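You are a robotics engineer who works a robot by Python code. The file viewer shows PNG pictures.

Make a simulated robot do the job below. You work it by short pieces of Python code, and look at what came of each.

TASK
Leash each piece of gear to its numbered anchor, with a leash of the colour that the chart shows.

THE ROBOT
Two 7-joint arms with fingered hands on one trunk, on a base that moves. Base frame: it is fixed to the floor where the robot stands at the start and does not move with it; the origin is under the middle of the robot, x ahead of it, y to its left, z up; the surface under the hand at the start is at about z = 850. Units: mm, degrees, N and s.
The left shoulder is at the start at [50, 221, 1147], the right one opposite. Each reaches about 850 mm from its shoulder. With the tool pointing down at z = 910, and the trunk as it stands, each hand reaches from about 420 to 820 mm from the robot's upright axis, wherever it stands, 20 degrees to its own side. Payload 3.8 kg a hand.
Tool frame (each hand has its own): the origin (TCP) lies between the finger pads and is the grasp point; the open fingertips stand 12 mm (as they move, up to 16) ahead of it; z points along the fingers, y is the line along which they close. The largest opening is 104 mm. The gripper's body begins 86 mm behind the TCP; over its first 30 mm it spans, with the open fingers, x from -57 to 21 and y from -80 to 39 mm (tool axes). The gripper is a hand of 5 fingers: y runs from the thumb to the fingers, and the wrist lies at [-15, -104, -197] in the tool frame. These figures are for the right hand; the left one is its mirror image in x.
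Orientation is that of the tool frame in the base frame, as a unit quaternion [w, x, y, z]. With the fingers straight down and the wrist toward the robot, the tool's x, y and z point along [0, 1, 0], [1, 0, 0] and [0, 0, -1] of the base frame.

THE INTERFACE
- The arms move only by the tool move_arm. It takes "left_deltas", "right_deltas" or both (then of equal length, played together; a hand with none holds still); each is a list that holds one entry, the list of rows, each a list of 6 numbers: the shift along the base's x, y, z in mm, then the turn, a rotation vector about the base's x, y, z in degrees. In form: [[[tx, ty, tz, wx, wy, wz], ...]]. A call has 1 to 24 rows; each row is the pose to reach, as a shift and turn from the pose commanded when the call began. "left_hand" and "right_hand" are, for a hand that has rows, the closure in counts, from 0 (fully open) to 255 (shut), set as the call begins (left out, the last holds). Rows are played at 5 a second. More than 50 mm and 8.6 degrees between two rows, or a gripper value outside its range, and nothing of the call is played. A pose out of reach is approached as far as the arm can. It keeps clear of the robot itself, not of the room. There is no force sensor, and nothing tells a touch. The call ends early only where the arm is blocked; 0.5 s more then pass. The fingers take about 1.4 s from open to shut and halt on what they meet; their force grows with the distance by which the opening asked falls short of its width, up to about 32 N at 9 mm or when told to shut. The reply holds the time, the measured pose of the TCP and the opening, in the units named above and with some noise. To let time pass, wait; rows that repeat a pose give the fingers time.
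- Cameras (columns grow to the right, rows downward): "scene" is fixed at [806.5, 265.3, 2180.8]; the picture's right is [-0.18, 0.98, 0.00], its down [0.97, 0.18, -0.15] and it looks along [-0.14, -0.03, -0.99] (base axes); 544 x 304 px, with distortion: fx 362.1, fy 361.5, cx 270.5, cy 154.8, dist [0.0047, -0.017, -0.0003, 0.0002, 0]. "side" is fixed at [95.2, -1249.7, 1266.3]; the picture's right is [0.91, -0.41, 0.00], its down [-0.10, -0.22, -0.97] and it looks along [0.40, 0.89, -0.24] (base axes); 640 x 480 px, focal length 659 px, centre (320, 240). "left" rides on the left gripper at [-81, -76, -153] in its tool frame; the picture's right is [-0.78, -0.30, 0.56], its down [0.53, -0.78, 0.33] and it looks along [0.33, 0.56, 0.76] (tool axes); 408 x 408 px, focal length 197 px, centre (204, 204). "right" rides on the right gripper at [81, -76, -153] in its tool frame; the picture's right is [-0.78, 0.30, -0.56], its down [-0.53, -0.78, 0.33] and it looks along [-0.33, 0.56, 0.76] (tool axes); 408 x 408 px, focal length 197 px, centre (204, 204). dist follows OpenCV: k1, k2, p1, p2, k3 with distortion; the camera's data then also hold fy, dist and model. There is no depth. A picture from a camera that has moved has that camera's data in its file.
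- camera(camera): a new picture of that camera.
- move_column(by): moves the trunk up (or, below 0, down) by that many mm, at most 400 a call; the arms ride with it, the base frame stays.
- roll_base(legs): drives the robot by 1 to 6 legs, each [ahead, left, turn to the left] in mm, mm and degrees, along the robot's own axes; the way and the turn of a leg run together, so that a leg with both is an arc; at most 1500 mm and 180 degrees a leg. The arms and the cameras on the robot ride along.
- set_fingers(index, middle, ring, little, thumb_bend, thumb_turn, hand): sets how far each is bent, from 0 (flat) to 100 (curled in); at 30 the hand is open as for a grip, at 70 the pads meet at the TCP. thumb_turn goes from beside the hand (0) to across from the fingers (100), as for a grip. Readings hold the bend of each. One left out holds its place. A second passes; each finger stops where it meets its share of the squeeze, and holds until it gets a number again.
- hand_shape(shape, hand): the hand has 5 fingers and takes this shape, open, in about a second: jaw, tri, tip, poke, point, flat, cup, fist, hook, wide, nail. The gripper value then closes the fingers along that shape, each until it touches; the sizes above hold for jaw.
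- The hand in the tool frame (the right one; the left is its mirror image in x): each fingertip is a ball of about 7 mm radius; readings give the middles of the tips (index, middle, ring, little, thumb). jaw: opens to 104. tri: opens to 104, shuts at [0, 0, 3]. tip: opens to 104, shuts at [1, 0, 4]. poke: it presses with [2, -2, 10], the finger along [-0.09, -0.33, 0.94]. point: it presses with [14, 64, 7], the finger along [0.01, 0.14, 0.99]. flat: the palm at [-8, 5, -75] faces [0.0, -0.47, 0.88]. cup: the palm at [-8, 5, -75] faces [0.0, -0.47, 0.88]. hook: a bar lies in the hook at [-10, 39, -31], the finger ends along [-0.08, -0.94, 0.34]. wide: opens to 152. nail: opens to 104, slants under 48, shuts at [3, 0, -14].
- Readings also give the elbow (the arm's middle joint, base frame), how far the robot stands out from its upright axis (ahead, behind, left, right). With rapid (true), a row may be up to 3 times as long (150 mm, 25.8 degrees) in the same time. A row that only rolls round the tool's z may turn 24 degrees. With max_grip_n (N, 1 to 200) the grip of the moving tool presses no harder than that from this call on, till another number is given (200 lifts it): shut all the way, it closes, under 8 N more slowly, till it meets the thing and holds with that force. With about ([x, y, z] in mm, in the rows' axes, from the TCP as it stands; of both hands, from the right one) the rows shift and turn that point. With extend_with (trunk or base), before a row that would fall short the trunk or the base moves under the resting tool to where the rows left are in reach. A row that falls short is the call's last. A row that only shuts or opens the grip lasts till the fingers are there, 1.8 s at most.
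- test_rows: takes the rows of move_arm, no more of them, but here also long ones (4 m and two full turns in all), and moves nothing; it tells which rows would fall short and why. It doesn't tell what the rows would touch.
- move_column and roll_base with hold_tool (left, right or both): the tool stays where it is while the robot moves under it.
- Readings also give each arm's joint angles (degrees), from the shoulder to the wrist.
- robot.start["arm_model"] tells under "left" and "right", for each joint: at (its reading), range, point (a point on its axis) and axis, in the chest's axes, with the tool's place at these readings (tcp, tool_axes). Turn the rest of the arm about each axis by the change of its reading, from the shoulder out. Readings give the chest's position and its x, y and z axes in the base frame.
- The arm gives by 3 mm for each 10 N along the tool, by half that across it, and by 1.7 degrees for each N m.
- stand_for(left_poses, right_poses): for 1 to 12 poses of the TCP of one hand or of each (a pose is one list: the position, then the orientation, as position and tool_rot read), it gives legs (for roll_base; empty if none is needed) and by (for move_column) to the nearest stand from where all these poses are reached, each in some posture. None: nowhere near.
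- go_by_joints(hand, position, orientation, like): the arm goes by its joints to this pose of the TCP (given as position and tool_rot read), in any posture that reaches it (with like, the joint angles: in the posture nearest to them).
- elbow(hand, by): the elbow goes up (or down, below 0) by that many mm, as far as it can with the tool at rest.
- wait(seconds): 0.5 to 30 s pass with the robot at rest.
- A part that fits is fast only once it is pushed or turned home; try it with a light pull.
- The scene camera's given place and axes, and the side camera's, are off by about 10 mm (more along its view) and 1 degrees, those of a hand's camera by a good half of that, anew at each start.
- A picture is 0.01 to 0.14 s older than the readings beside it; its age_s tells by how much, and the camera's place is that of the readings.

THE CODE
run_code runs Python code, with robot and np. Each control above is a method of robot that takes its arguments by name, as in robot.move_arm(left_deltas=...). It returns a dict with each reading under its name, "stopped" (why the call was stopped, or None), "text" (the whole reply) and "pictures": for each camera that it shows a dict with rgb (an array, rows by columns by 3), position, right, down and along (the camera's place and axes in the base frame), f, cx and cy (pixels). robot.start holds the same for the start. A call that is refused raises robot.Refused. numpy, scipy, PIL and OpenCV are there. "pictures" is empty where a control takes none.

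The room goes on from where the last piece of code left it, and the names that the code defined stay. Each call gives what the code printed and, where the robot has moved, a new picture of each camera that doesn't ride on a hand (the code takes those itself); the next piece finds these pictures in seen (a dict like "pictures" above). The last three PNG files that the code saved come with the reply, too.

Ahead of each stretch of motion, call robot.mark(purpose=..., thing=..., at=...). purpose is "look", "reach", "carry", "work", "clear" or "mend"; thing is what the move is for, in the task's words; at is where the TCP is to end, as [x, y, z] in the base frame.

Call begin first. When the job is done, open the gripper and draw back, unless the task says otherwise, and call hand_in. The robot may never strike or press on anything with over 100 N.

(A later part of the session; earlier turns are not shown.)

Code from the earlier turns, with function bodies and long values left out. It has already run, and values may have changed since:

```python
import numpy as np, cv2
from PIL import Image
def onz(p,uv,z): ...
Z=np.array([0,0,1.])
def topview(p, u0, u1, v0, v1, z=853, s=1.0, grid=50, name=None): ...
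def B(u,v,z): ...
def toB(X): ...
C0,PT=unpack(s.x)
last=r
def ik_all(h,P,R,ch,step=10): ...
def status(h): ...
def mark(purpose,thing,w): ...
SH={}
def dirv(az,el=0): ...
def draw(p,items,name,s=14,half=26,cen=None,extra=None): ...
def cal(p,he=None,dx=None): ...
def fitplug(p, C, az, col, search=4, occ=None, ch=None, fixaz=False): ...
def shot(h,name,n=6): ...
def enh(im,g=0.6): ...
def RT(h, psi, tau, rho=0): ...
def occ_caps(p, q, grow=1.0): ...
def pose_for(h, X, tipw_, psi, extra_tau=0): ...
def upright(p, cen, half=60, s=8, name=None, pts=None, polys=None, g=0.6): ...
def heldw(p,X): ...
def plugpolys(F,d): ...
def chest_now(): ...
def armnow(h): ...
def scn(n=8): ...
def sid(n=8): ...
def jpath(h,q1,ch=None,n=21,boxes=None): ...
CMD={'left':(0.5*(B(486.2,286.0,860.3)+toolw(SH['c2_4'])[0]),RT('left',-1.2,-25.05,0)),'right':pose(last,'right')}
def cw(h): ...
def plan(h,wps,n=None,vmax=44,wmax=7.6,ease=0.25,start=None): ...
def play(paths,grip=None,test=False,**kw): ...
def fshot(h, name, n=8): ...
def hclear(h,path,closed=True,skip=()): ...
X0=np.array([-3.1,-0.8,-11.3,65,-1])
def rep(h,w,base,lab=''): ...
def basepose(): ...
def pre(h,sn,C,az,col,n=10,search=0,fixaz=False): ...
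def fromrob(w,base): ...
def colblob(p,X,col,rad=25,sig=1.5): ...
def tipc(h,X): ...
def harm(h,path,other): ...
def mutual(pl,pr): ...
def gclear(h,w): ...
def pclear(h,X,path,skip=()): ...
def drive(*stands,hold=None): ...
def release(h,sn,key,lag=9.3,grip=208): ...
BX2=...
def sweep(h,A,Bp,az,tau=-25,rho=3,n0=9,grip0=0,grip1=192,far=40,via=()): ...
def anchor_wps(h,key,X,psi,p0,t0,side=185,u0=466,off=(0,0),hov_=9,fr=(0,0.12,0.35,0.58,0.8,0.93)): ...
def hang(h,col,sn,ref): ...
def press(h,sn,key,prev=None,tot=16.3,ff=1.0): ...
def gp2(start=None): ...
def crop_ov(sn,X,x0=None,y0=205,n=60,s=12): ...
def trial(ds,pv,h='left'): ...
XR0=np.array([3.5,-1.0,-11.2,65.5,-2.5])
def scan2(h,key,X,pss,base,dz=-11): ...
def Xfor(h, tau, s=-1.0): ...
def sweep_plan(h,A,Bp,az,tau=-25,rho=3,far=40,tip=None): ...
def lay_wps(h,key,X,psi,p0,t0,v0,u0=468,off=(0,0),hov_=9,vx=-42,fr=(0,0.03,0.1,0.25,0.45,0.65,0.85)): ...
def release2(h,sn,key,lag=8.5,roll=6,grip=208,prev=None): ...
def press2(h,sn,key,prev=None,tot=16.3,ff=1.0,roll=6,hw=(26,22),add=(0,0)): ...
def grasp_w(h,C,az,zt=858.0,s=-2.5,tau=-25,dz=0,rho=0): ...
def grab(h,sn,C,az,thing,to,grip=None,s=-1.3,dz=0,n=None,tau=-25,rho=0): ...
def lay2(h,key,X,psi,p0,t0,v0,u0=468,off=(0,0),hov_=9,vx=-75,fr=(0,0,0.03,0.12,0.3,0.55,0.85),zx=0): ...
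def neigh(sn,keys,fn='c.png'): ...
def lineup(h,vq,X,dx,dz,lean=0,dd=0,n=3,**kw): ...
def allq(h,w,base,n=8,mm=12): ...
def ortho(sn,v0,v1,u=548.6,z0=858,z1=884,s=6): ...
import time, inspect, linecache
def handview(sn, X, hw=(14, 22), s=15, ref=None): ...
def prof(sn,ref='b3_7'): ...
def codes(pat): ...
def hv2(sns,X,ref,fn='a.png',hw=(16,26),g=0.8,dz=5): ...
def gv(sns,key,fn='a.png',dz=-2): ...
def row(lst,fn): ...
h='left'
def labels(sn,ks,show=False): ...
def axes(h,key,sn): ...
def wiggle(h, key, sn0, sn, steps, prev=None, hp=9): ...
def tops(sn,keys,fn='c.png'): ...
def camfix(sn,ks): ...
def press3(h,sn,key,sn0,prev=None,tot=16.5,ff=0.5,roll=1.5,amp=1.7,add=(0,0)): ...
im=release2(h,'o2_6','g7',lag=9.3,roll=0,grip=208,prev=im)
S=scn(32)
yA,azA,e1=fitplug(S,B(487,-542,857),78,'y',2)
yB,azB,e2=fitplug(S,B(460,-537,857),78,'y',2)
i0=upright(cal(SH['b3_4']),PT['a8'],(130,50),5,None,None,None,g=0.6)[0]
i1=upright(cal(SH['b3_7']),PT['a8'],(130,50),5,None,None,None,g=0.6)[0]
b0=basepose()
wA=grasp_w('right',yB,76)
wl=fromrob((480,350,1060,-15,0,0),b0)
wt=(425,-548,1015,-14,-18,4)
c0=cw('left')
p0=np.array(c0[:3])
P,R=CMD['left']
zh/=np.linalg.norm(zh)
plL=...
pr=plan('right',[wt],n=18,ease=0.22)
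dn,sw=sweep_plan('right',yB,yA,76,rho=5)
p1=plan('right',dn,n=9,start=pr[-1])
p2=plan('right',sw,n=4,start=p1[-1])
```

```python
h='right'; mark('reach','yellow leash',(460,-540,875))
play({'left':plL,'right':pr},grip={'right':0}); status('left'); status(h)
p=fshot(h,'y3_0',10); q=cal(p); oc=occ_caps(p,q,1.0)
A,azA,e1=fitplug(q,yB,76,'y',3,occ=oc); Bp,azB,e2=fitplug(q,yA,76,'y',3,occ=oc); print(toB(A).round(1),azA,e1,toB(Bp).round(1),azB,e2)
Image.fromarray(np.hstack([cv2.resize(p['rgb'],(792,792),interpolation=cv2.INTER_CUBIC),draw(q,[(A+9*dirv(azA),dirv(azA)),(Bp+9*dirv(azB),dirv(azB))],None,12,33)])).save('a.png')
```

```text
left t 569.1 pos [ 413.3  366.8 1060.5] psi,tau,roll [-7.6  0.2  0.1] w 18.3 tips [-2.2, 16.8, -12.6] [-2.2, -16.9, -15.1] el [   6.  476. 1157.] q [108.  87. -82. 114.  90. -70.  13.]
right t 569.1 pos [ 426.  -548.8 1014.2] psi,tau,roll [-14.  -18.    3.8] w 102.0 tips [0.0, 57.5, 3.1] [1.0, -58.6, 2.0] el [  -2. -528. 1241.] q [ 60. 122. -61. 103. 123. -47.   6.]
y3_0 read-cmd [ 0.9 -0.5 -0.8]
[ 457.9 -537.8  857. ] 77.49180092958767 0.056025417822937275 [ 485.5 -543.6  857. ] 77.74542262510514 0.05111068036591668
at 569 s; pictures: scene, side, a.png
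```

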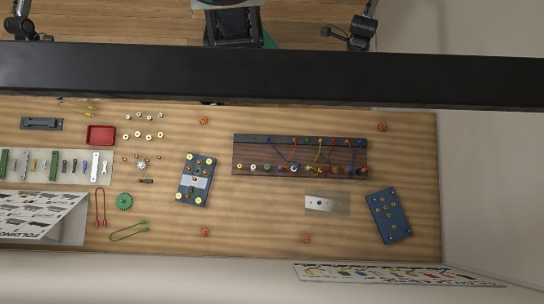

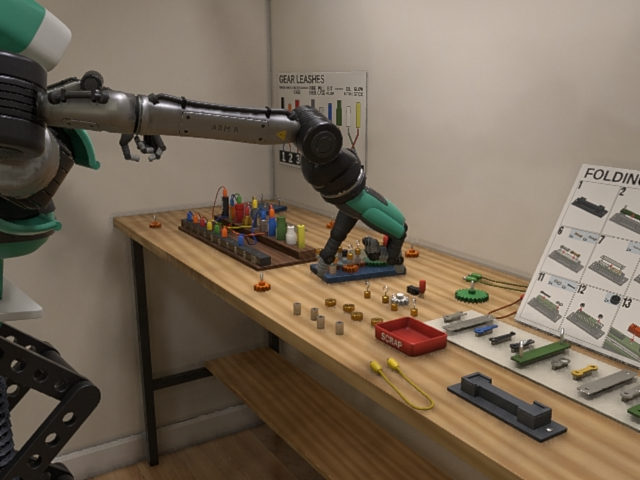

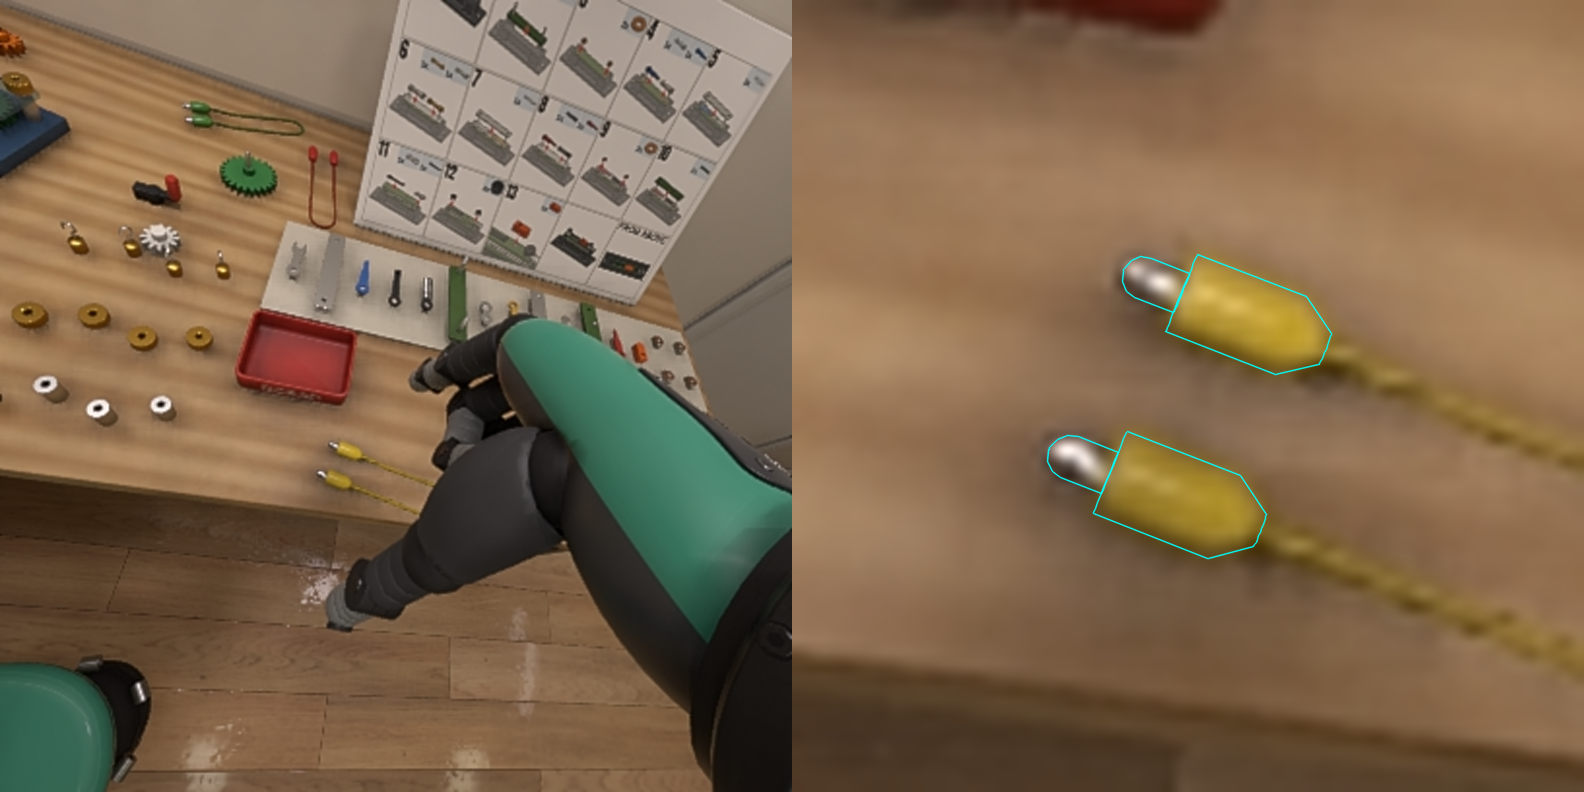

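```python
az=77.6; tip=0.5*(np.array(last['right_fingertips'][0])+[0.1,57.6,2.1])
dn,sw=sweep_plan(h,A,Bp,az,rho=5,tip=tip,far=38)
p1=plan(h,dn,n=9); p2=plan(h,sw,n=4,start=p1[-1]); print(hclear(h,p1+p2,closed=False))
w=grasp_w(h,A,az,dz=17,s=-1.2); c0=np.array(sw[-1]); p3=plan(h,[tuple(0.55*c0+0.45*np.array(w)+[0,0,10,0,0,1]),w],n=9,start=p2[-1])
assert play({h:p1+p2+p3},test=True)
play({h:p1+p2}); status(h)
play({h:p3},grip={h:194}); status(h)
for _ in range(2): fshot(h,'y3_1',3)
C,az=pre(h,'y3_1',A,az,'y')
```

```text
gap 28.2
[125. 110.  90.  72.  55.  41.  20.   4.   1.   1.   1.   1.   1.]
22 rows: every row is in reach
right t 572.0 pos [ 440.6 -536.2  866.6] psi,tau,roll [-12.5 -24.8   5. ] w 102.0 tips [0.0, 57.5, 3.1] [1.0, -58.6, 2.0] el [  42. -543. 1189.] q [ 66. 109. -85.  96. 131. -32.  -9.]
right t 574.4 pos [ 459.  -535.8  861.3] psi,tau,roll [-12.4 -25.   -0. ] w 25.0 tips [2.2, 19.6, -14.2] [2.2, -20.3, -14.9] el [  50. -547. 1178.] q [ 69. 107. -88.  95. 134. -27. -14.]
y3_1 read-cmd [ 0.4 -0.   0.4]
y3_1 read-cmd [ 0.3 -0.   0.3]
y3_1 read-cmd [ 0.2 -0.   0.2]
plug [ 457.2 -538.   857. ] 76.3 rms 0.099 tips [ 477.4 -543.1  875.4] [ 438.4 -534.8  875.9]
at 574 s; pictures: scene, side, a.png
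```

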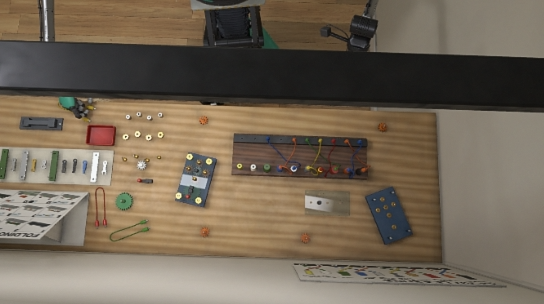

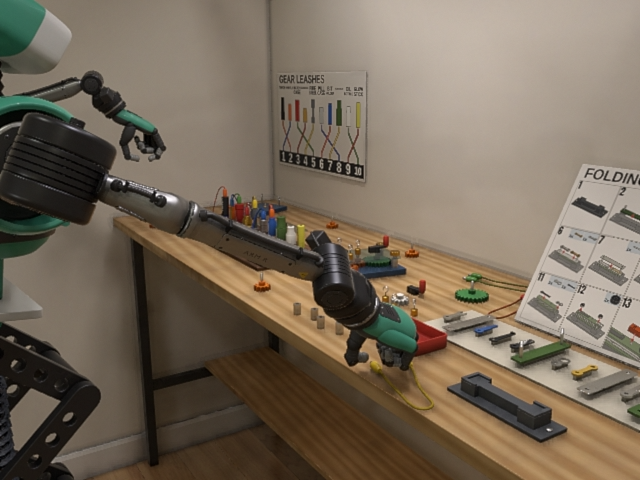

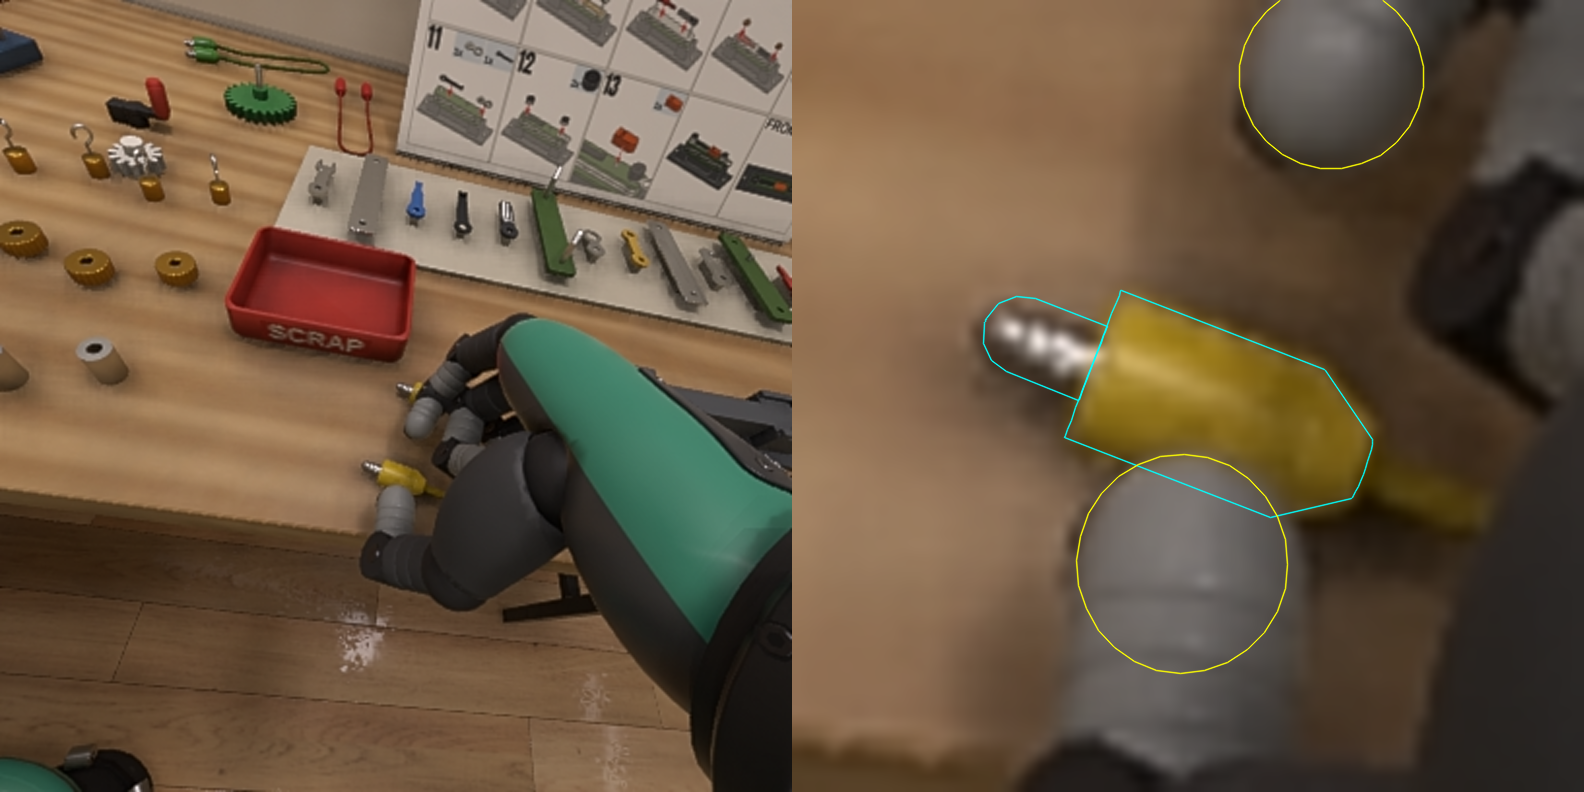

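```python
az=77; wa=pose_for(h,XR0,PT['a7']+Z*9,82)
X=grab(h,'y3_2',C,az,'yellow leash, first plug to anchor 7',wa,s=-2.0,dz=-0.3)
Sd=sid(16); F,d_=heldw(SH['y3_2'],X); upright(Sd,F,(60,45),10,'c.png',None,None,g=0.6); print(XR0)
```

```text
right t 575.3 pos [ 459.6 -536.   844.3] psi,tau,roll [-12.9 -24.9  -0.1] w 24.9 tips [2.2, 19.6, -14.2] [2.2, -20.3, -14.9] el [  53. -547. 1171.] q [ 69. 106. -91.  94. 136. -25. -16.]
right t 576.6 pos [ 459.6 -537.1  843.8] psi,tau,roll [-12.9 -24.8  -0.1] w 7.8 tips [3.4, 7.9, -13.7] [1.3, -12.4, -15.6] el [  53. -547. 1171.] q [ 69. 106. -91.  94. 136. -25. -16.]
right t 577.9 pos [ 459.5 -536.4  872.8] psi,tau,roll [-12.9 -24.8  -0.1] w 6.2 tips [3.3, 9.3, -13.0] [2.4, -13.6, -16.6] el [  40. -545. 1182.] q [ 68. 109. -86.  96. 133. -28. -12.]
y3_2 read-cmd [0.7 0.4 1. ]
X [  4.4  -1.  -10.8  65.5  -2.5]
[  3.5  -1.  -11.2  65.5  -2.5]
at 578 s; pictures: scene, side, a.png, b.png, c.png
```

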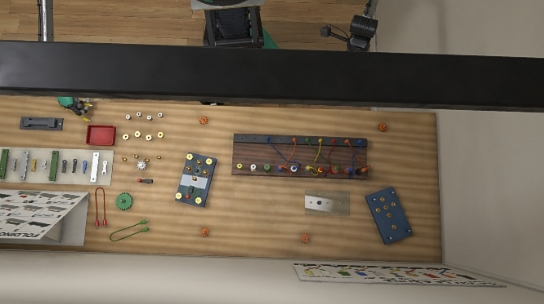

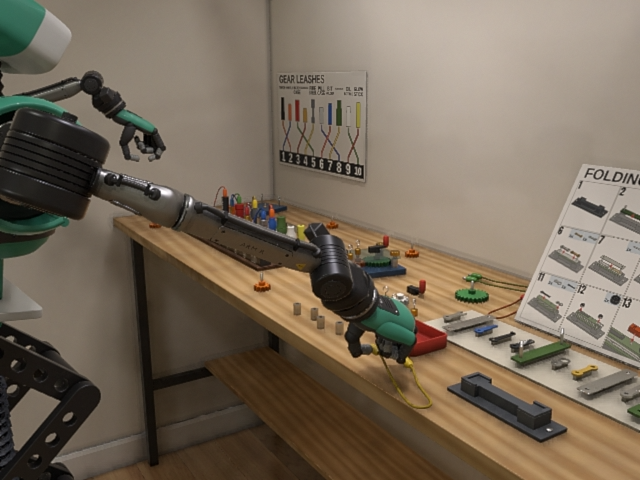

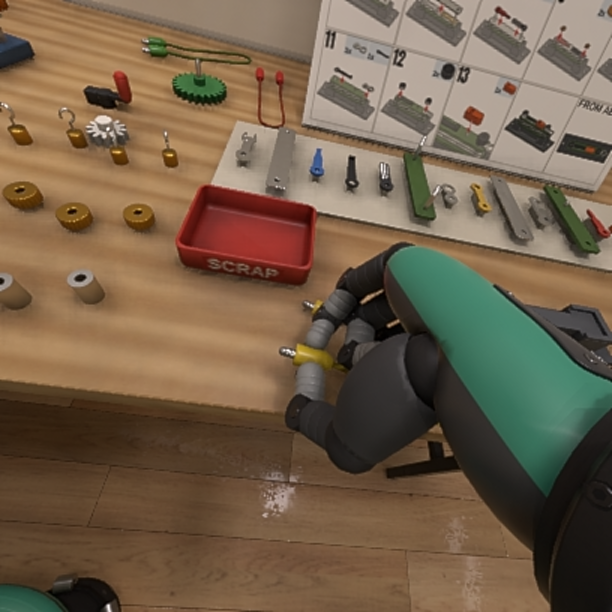

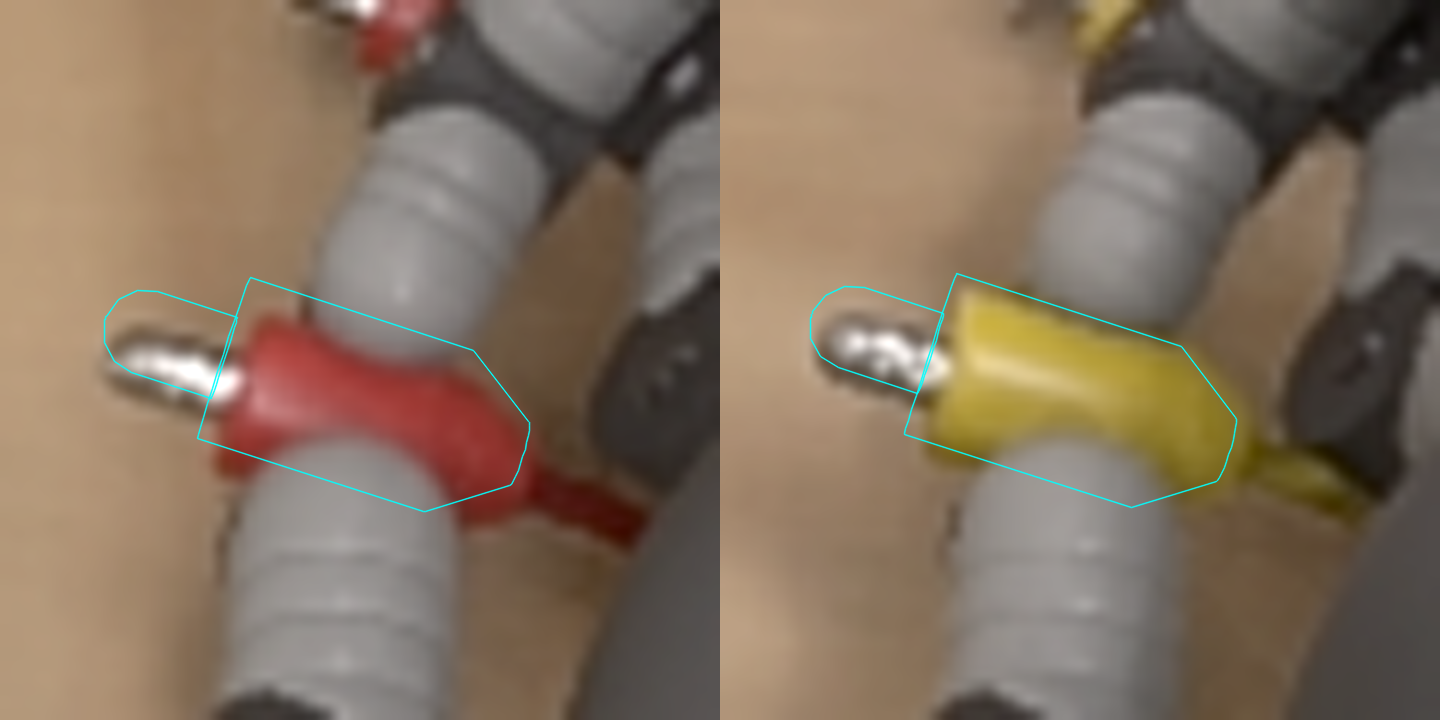

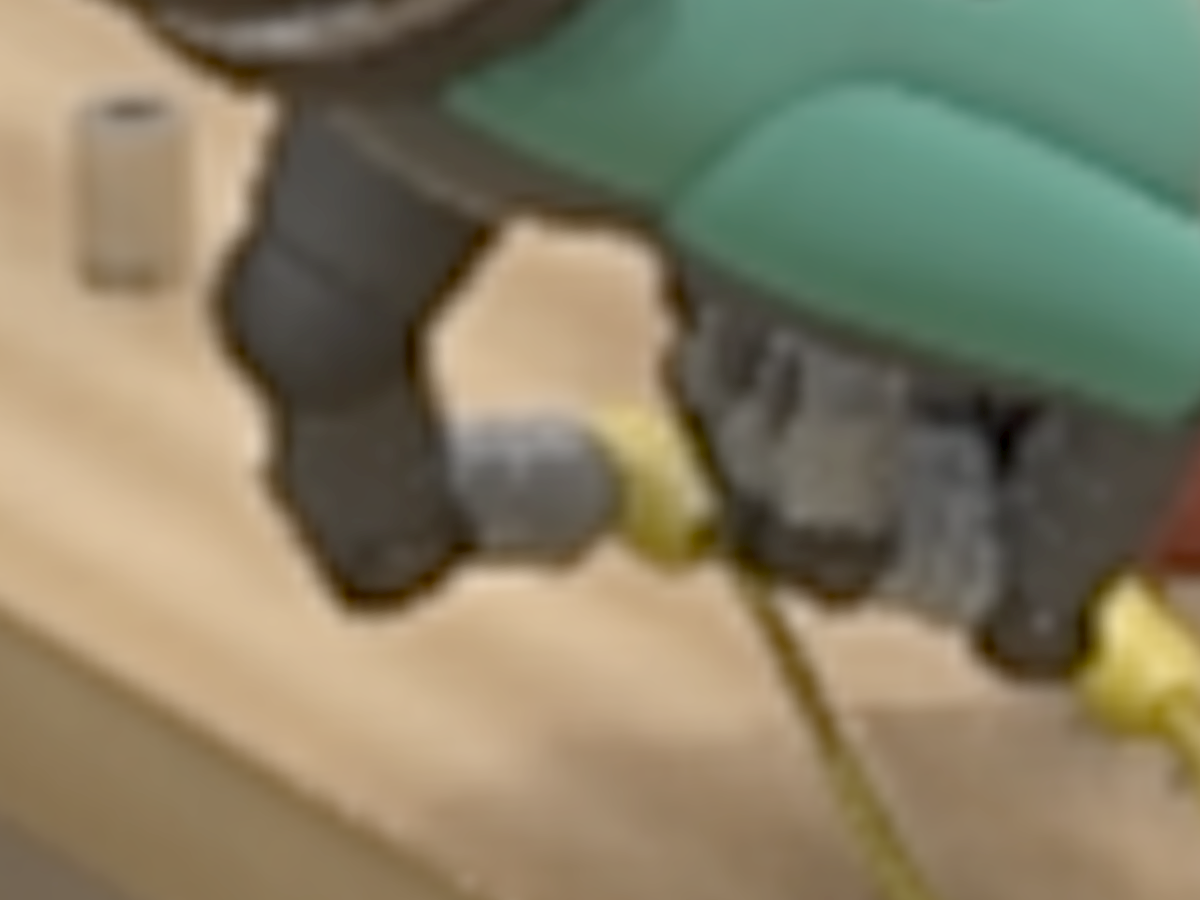

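```python
fshot(h,'y3_2',24)
def hv3(sns,hh,Xr,ref,fn='a.png',hw=(11,22),g=0.6):
    ims=[]
    for sn in sns:
        p=dict(SH[ref]); p['rgb']=SH[sn]['rgb']; q=cal(p); F,d_=heldw(SH[ref],Xr)
        i_=upright(q,F-d_*4,hw,12,None,None,None,g=g)[0].copy(); cv2.putText(i_,'%s w%.1f'%(sn,SH[sn]['read'][hh+'_grip_width']),(4,14),0,0.5,(0,255,255),1)
        for y in range(0,i_.shape[0],12): cv2.circle(i_,(hw[0]*12,y),0,(0,255,255),1)
        ims.append(i_)
    return np.hstack(ims)
Image.fromarray(np.vstack([hv3(['r1_5','r1_6','r1_7','r1_8','y3_2','y3_2'],'right',XR0,'b3_7'),hv3(['b3_2','b3_3','b3_4','b3_6','b3_7','b3_12'],'right',XR0,'b3_7')])).save('a.png')
F,d_=heldw(SH['b3_7'],XR0); print(toB(d_))
```

```text
y3_2 read-cmd [0.5 0.3 0.7]
[ 0.01 -0.01 -1.  ]
at 578 s; pictures: a.png
```

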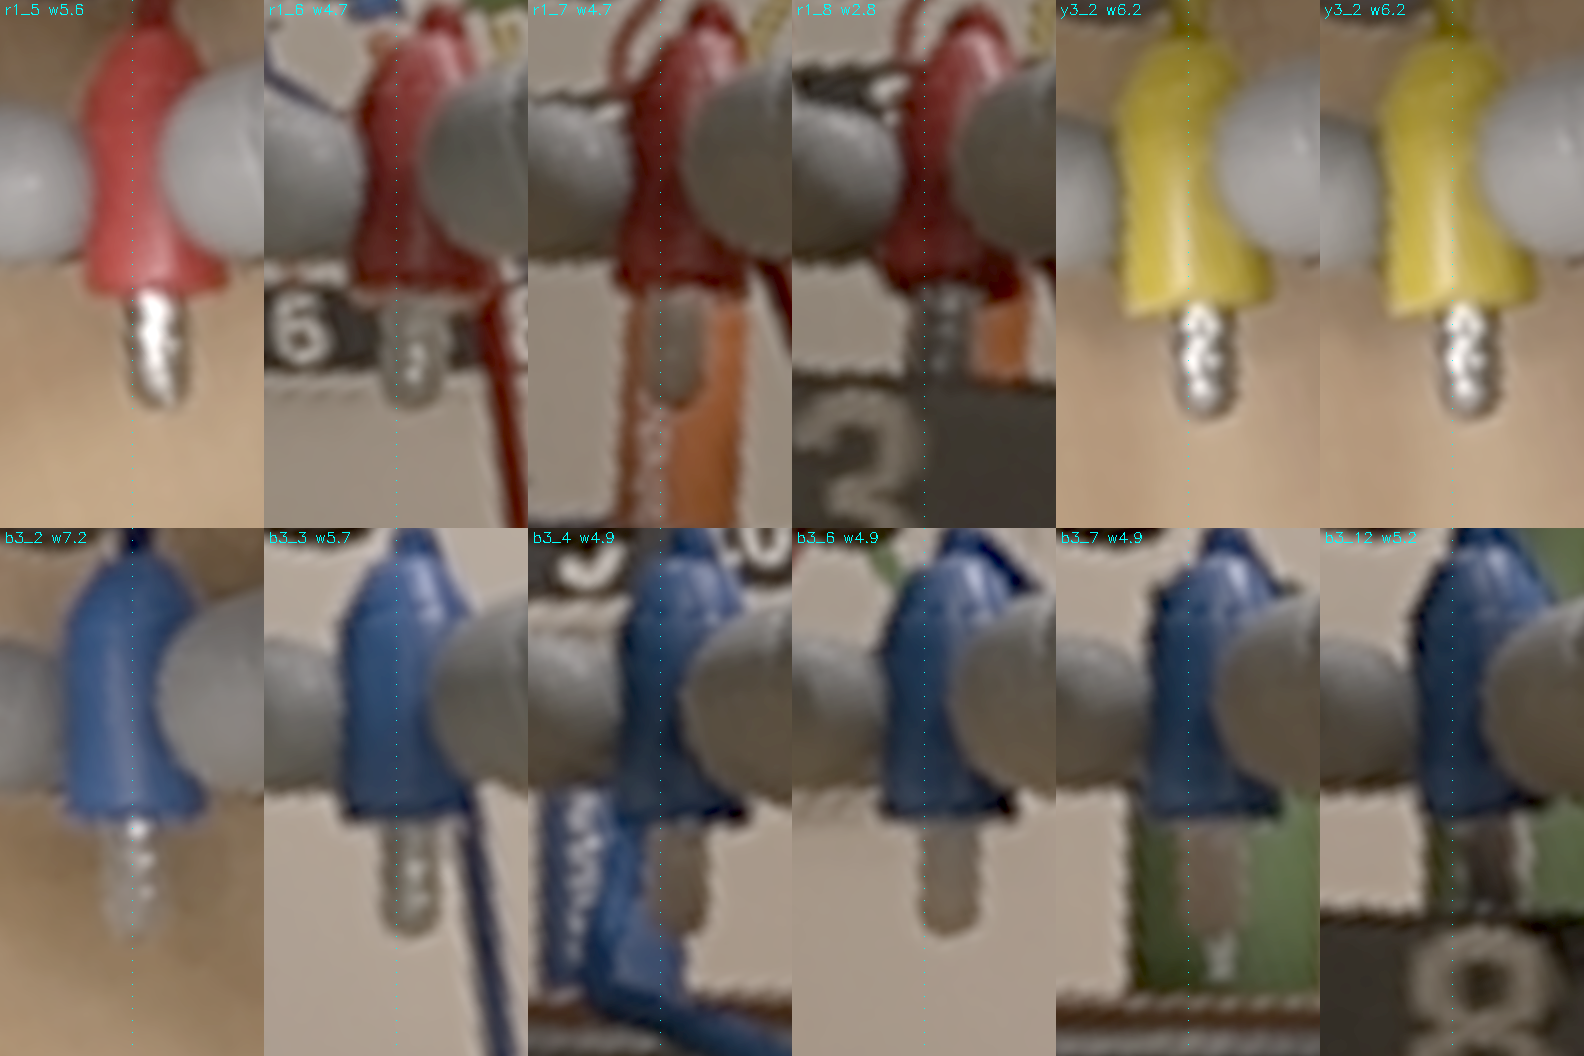

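```python
X=np.array([3.9,-1.0,-11.0,65.5,-2.5]); wlay=(463,10,1222,70,42,0)
pl=plan(h,[(465,-540,985,-9,-12,0),(482,-535,1125,6,14,0),(474,-390,1212,34,32,0),wlay],n=24,ease=0.2); print(len(pl),hclear(h,pl)); print(play({h:pl},test=True)); print(harm(h,pl,armnow('left')))
wps,wh=lay2(h,'a7',X,82,70,42,10,off=(2,0),vx=-76,zx=4); p2=plan(h,wps,n=24,ease=0.15,vmax=46,wmax=8,start=pl[-1]); print(len(p2),hclear(h,p2),pclear(h,X,p2)); print(harm(h,p2,armnow('left')))
play({h:pl[1::2]+p2[1::2]},test=True)
```

```text
26 [ 27.  32.  46.  74. 112. 150. 185. 216. 236. 244. 258. 278. 304. 320. 322. 324. 325. 326. 331. 337. 338. 339. 341. 343. 340. 340.]
26 rows: every row is in reach
True
[772, 770, 765, 757, 742, 724, 708, 695, 684, 673, 652, 625, 596, 566, 537, 507, 478, 445, 404, 364, 325, 287, 258, 240, 233, 231]
24 [339. 331. 314. 293. 273. 250. 231. 216. 202. 188. 172. 150. 127. 104.  85.  68.  55.  46.  36.  23.  10.   3.   3.   2.] [336, 328, 312, 292, 271, 249, 231, 217, 202, 186, 169, 146, 122, 99, 78, 59, 44, 34, 26, 31, 33, 17, 9, 8]
[231, 229, 227, 225, 226, 228, 224, 208, 193, 181, 175, 180, 184, 189, 193, 197, 201, 201, 189, 176, 168, 171, 174, 175]
25 rows: every row is in reach
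at 578 s; pictures: scene, side
```

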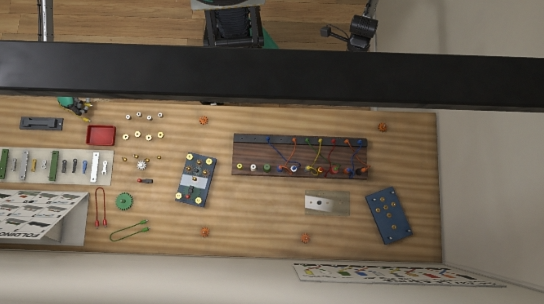

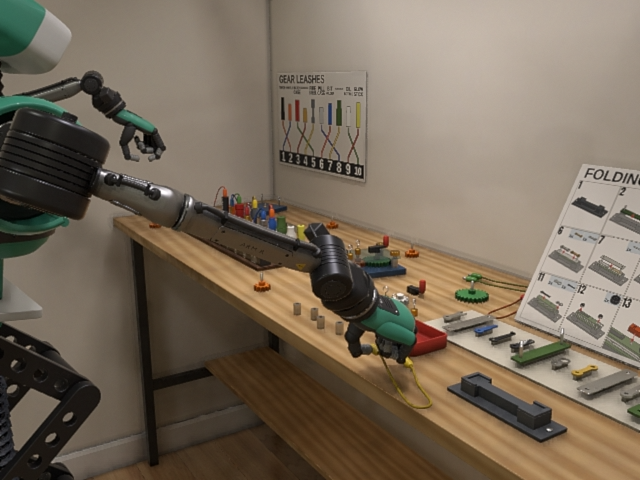

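```python
wlay=(463,10,1192,70,42,0)
pl=plan(h,[(465,-540,985,-9,-12,0),(482,-535,1120,6,14,0),(476,-400,1198,33,32,0),wlay],n=24,ease=0.17,vmax=47,wmax=8.2); print(len(pl),[toB(P_).round().tolist() for P_,R_ in pl[7:16]]); assert play({h:pl},test=True)
play({h:pl}); status(h)
```

```text
24 [[481.0, -536.0, 1107.0], [482.0, -530.0, 1134.0], [481.0, -507.0, 1157.0], [479.0, -474.0, 1178.0], [477.0, -433.0, 1193.0], [476.0, -389.0, 1198.0], [474.0, -344.0, 1198.0], [472.0, -300.0, 1198.0], [471.0, -255.0, 1198.0]]
24 rows: every row is in reach
right t 583.2 pos [ 463.5   10.5 1190.1] psi,tau,roll [69.9 42.   0.1] w 4.0 tips [4.6, 7.4, -13.3] [3.4, -13.4, -15.3] el [ 242. -366. 1354.] q [-30. 147.  73. 115.  86. -58.  13.]
at 583 s; pictures: scene, side
```

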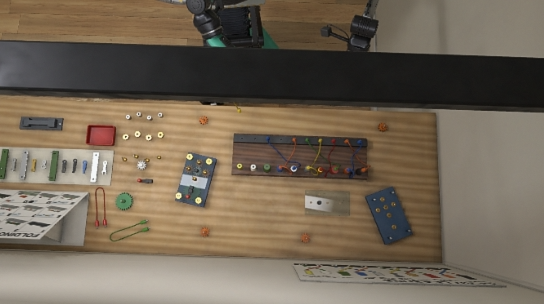

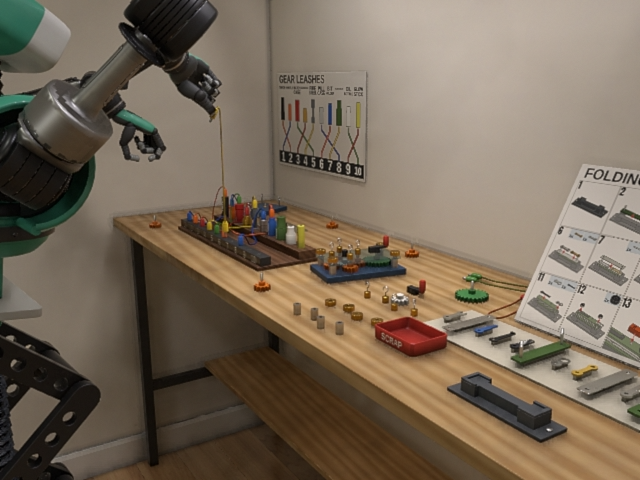

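```python
G=CMD[h][0]-Z*238
for i in range(3):
    p=shot(h,'tmp',1); q=cal(p); uv=colblob(q,G,'y',40); print(np.round(uv,1),toB(onz(q,uv,G[2])-CMD[h][0]).round())
fshot(h,'y3_3',16)
Image.fromarray(hv3(['r1_7','b3_7','y3_2','y3_3'],'right',XR0,'b3_7')).save('a.png')
Image.fromarray(cv2.resize(SH['y3_3']['rgb'],(714,714),interpolation=cv2.INTER_CUBIC)).save('b.png')
wps,wh=lay2(h,'a7',X,82,70,42,10,off=(2,0),vx=-76,zx=4); p2=plan(h,wps,n=24,ease=0.15,vmax=46,wmax=8)
wp_=pose_for(h,X,PT['a7']-Z*18,82); wp_=wp_[:5]+(wp_[5]-6,)
play({h:p2[:-1]+[(B(*wp_[:3]),RT(h,*wp_[3:]))]},test=True); allq(h,wp_,tuple(basepose().round())); print(robot.start['arm_model']['right']['range'] if 'range' in robot.start['arm_model']['right'] else [j['range'] for j in robot.start['arm_model']['right']['joints']])
```

```text
[ 45.3 208.3] [  10.    6. -238.]
[ 45.1 208.3] [  10.    6. -238.]
[ 45.3 208.3] [  10.    6. -238.]
y3_3 read-cmd [ 0.6  0.3 -1.5]
24 rows: right hand would fall short: row 7, 8, 9, 10, 11, 12, 13, 14, 15, 16, 17, 18, 19, 20, 21, 22, 23, 24 (row 7: joint 2 at its end (1 is at the shoulder); short by 9.0 mm and 0.0 degrees; another posture of the arm reaches the last pose; with extend_with the robot looks for a place from which the rows are in reach)
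right fingertips at the last pose, as now bent (base frame): [[530.0, 271.0, 882.0], [498.0, 256.0, 908.0], [498.0, 250.0, 926.0], [497.0, 247.0, 938.0], [529.0, 250.0, 881.0]]
(np.float64(-15.0), np.float64(-41.0), np.float64(8.0)) q[69, 7, -87, 82, -15, -49, 17] m30 el[321, -226, 1004] | q[104, -5, -130, 82, 2, -53, 61] m16 el[346, -165, 1159]
[[-66.0, 170.0], [-23.0, 147.0], [-147.0, 147.0], [2.0, 144.0], [-164.0, 164.0], [-115.0, 115.0], [-172.0, 172.0]]
at 585 s; pictures: scene, side, a.png, b.png
```

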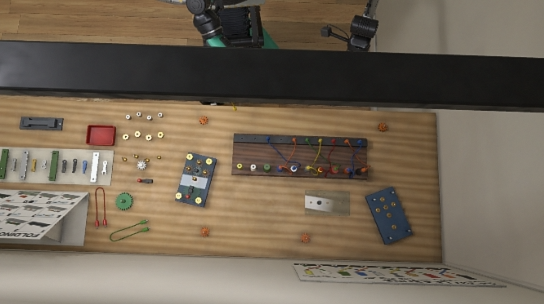

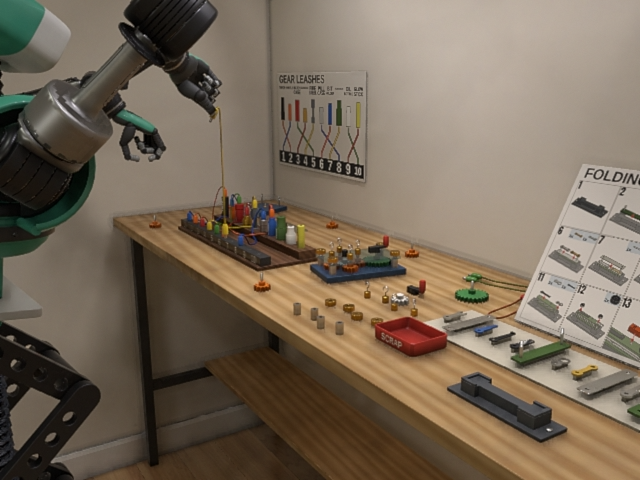

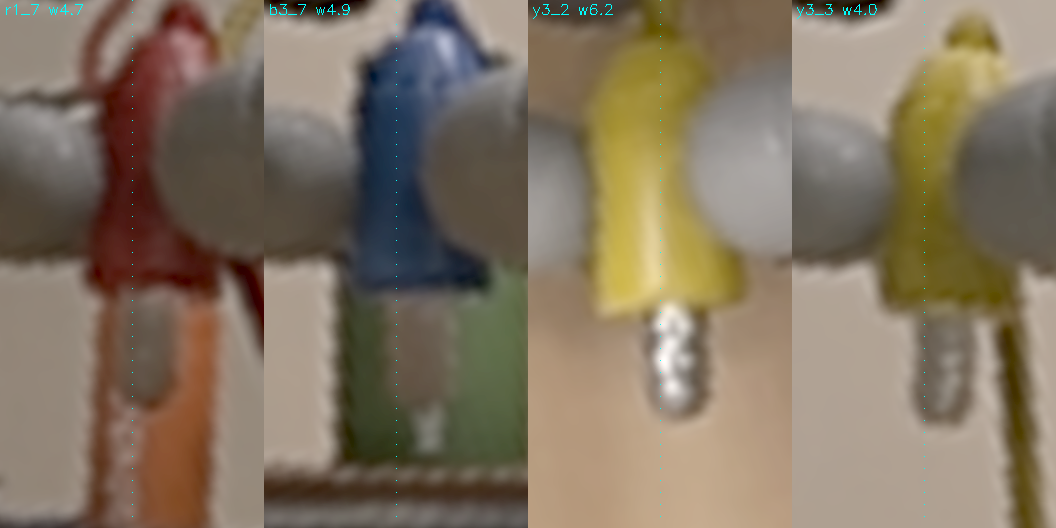

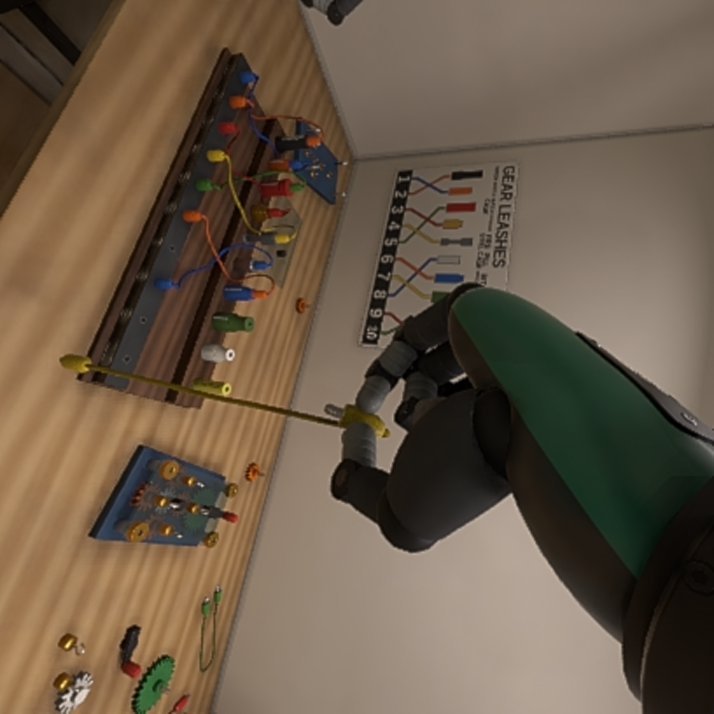

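```python
Sd=sid(48); F,d_=heldw(SH['y3_3'],X)
i0,_=upright(Sd,F,(45,45),9,None,None,plugpolys(F,d_),g=0.7); i1,_=upright(Sd,F,(45,45),9,None,None,None,g=0.7); Image.fromarray(np.hstack([i0,i1])).save('a.png'); print(toB(d_))
for w_ in [(463,10,1192,70,42,0),(466,-40,1200,66,42,0)]:
    sol=[s_ for s_ in ik_all(h,B(*w_[:3]),RT(h,*w_[3:]),chest_now(),10) if s_[0][1]<85 and s_[0][5]<0 and s_[1]>8]
    sol.sort(key=lambda s_:s_[0][0])
    for s_ in sol[::max(1,len(sol)//4)]:
        jp=jpath(h,s_[0],n=9); print(s_[0].round().astype(int).tolist(),round(s_[1]),s_[2].round(),jp[1:-1,:3].round().astype(int).tolist())
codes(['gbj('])
```

```text
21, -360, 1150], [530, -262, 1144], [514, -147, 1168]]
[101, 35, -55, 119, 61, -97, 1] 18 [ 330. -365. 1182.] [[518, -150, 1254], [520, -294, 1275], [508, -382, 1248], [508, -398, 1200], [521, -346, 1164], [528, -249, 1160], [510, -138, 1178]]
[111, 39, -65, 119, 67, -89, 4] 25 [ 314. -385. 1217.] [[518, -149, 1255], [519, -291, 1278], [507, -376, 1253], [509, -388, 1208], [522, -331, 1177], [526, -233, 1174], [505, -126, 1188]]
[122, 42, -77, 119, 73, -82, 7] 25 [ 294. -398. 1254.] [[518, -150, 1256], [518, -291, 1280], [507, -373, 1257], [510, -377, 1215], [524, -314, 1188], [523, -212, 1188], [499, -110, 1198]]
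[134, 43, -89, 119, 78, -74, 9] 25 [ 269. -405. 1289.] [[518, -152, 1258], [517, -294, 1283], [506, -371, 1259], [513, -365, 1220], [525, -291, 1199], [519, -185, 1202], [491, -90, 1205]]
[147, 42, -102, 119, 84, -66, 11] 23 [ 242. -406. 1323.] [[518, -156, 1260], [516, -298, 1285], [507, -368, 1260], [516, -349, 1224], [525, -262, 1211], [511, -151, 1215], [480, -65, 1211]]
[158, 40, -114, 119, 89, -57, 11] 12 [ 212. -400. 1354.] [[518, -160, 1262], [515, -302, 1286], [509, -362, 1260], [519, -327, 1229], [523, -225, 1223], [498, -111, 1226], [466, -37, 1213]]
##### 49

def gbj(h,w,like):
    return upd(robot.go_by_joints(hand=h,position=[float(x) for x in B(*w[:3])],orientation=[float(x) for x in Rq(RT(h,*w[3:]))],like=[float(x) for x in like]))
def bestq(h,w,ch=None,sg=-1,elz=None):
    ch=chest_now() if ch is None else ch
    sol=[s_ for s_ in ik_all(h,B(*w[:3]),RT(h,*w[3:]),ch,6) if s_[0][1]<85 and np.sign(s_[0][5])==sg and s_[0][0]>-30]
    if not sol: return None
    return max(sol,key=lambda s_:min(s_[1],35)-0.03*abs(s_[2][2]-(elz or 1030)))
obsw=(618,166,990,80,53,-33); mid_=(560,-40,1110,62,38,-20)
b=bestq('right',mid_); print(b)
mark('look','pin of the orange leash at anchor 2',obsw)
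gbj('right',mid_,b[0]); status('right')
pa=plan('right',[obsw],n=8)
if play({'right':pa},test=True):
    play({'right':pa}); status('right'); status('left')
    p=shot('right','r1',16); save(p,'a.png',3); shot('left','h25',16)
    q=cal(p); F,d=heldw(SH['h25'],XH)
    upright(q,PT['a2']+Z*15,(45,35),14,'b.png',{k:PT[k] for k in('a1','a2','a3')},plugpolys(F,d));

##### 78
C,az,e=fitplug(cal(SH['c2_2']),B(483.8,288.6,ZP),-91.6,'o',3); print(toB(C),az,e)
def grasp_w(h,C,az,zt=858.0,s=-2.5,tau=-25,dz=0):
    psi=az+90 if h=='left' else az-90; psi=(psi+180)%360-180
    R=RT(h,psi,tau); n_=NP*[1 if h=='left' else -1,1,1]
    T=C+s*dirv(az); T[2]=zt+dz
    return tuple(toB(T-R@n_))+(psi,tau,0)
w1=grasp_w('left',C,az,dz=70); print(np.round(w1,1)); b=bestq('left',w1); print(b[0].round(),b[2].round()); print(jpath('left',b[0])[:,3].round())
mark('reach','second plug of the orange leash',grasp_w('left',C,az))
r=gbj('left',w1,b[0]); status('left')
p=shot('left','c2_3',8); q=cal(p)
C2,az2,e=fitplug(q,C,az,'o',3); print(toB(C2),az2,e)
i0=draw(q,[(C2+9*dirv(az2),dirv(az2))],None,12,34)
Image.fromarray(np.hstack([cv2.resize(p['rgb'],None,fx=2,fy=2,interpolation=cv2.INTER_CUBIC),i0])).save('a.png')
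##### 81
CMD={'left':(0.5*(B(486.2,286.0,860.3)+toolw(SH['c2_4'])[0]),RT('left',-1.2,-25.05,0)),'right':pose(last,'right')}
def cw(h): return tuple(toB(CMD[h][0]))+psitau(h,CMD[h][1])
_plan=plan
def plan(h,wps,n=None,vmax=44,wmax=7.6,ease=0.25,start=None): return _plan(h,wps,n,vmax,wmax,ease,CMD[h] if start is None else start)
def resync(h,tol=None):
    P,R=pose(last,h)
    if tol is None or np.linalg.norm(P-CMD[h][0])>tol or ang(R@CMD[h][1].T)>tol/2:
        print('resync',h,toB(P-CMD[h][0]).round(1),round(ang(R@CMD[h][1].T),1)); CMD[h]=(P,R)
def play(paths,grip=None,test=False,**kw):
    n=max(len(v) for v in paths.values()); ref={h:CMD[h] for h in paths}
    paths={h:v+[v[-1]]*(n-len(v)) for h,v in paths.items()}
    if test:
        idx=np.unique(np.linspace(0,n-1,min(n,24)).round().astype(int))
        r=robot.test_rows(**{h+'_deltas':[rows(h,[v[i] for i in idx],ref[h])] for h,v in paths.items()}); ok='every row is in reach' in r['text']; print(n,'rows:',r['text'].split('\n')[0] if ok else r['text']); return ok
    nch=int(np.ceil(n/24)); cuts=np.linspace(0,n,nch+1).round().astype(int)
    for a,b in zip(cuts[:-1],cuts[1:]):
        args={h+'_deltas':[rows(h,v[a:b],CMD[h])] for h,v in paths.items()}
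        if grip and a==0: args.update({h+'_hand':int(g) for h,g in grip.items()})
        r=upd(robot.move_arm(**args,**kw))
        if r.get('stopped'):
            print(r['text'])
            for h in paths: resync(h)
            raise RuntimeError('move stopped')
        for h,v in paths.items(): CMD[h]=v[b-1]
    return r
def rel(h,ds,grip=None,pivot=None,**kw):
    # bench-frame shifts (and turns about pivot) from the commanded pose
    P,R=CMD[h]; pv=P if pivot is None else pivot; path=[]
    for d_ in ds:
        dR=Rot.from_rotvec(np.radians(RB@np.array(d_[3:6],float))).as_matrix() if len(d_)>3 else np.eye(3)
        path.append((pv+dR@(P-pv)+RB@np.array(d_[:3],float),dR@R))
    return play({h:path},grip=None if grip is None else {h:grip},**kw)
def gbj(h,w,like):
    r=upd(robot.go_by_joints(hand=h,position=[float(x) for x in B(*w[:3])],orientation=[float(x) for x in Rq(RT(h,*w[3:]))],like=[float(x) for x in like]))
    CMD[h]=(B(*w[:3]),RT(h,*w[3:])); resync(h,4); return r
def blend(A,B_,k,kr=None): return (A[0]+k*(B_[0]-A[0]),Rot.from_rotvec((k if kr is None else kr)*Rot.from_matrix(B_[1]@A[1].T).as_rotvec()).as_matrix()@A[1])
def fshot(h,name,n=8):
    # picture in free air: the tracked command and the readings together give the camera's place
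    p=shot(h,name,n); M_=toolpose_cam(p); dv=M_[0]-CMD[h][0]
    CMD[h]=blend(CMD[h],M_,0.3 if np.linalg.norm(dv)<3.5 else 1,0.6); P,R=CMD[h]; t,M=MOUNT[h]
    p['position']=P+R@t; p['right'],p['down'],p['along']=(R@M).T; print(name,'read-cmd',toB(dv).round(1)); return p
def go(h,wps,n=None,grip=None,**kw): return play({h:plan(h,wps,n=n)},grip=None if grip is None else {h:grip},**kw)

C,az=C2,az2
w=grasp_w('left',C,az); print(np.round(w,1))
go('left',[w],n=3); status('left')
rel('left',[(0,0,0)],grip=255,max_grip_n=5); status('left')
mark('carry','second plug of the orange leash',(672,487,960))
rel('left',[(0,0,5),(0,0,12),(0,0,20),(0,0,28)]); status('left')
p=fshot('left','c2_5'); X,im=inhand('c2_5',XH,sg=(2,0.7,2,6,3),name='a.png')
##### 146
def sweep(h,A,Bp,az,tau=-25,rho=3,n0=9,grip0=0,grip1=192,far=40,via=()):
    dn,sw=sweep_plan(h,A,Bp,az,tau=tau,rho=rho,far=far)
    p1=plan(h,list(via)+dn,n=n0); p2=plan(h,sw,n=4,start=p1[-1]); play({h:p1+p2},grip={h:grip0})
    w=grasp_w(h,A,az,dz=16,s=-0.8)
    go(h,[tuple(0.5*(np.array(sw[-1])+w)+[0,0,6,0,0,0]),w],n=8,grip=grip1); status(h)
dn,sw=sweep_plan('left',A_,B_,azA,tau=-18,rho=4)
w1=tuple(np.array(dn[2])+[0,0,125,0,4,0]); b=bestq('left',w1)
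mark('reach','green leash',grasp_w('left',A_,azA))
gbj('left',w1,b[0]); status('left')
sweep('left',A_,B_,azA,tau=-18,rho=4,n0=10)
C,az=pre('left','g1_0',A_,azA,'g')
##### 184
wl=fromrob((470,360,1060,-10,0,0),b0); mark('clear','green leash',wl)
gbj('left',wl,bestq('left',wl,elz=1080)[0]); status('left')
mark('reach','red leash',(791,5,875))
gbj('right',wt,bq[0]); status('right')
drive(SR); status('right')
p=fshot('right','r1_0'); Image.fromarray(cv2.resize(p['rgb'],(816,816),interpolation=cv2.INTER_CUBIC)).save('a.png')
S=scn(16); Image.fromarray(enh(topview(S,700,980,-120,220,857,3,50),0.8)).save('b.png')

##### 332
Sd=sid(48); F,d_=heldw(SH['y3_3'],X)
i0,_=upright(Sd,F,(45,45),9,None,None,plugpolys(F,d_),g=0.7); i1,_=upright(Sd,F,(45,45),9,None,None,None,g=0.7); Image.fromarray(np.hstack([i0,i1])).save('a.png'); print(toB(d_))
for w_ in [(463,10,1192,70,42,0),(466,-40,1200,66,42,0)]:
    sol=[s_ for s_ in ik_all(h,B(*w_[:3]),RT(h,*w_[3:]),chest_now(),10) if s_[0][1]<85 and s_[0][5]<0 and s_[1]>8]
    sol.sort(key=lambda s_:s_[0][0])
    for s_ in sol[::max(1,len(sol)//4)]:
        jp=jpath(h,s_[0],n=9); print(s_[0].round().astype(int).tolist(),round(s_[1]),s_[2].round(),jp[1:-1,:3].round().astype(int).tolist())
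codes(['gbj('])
at 585 s; pictures: a.png
```

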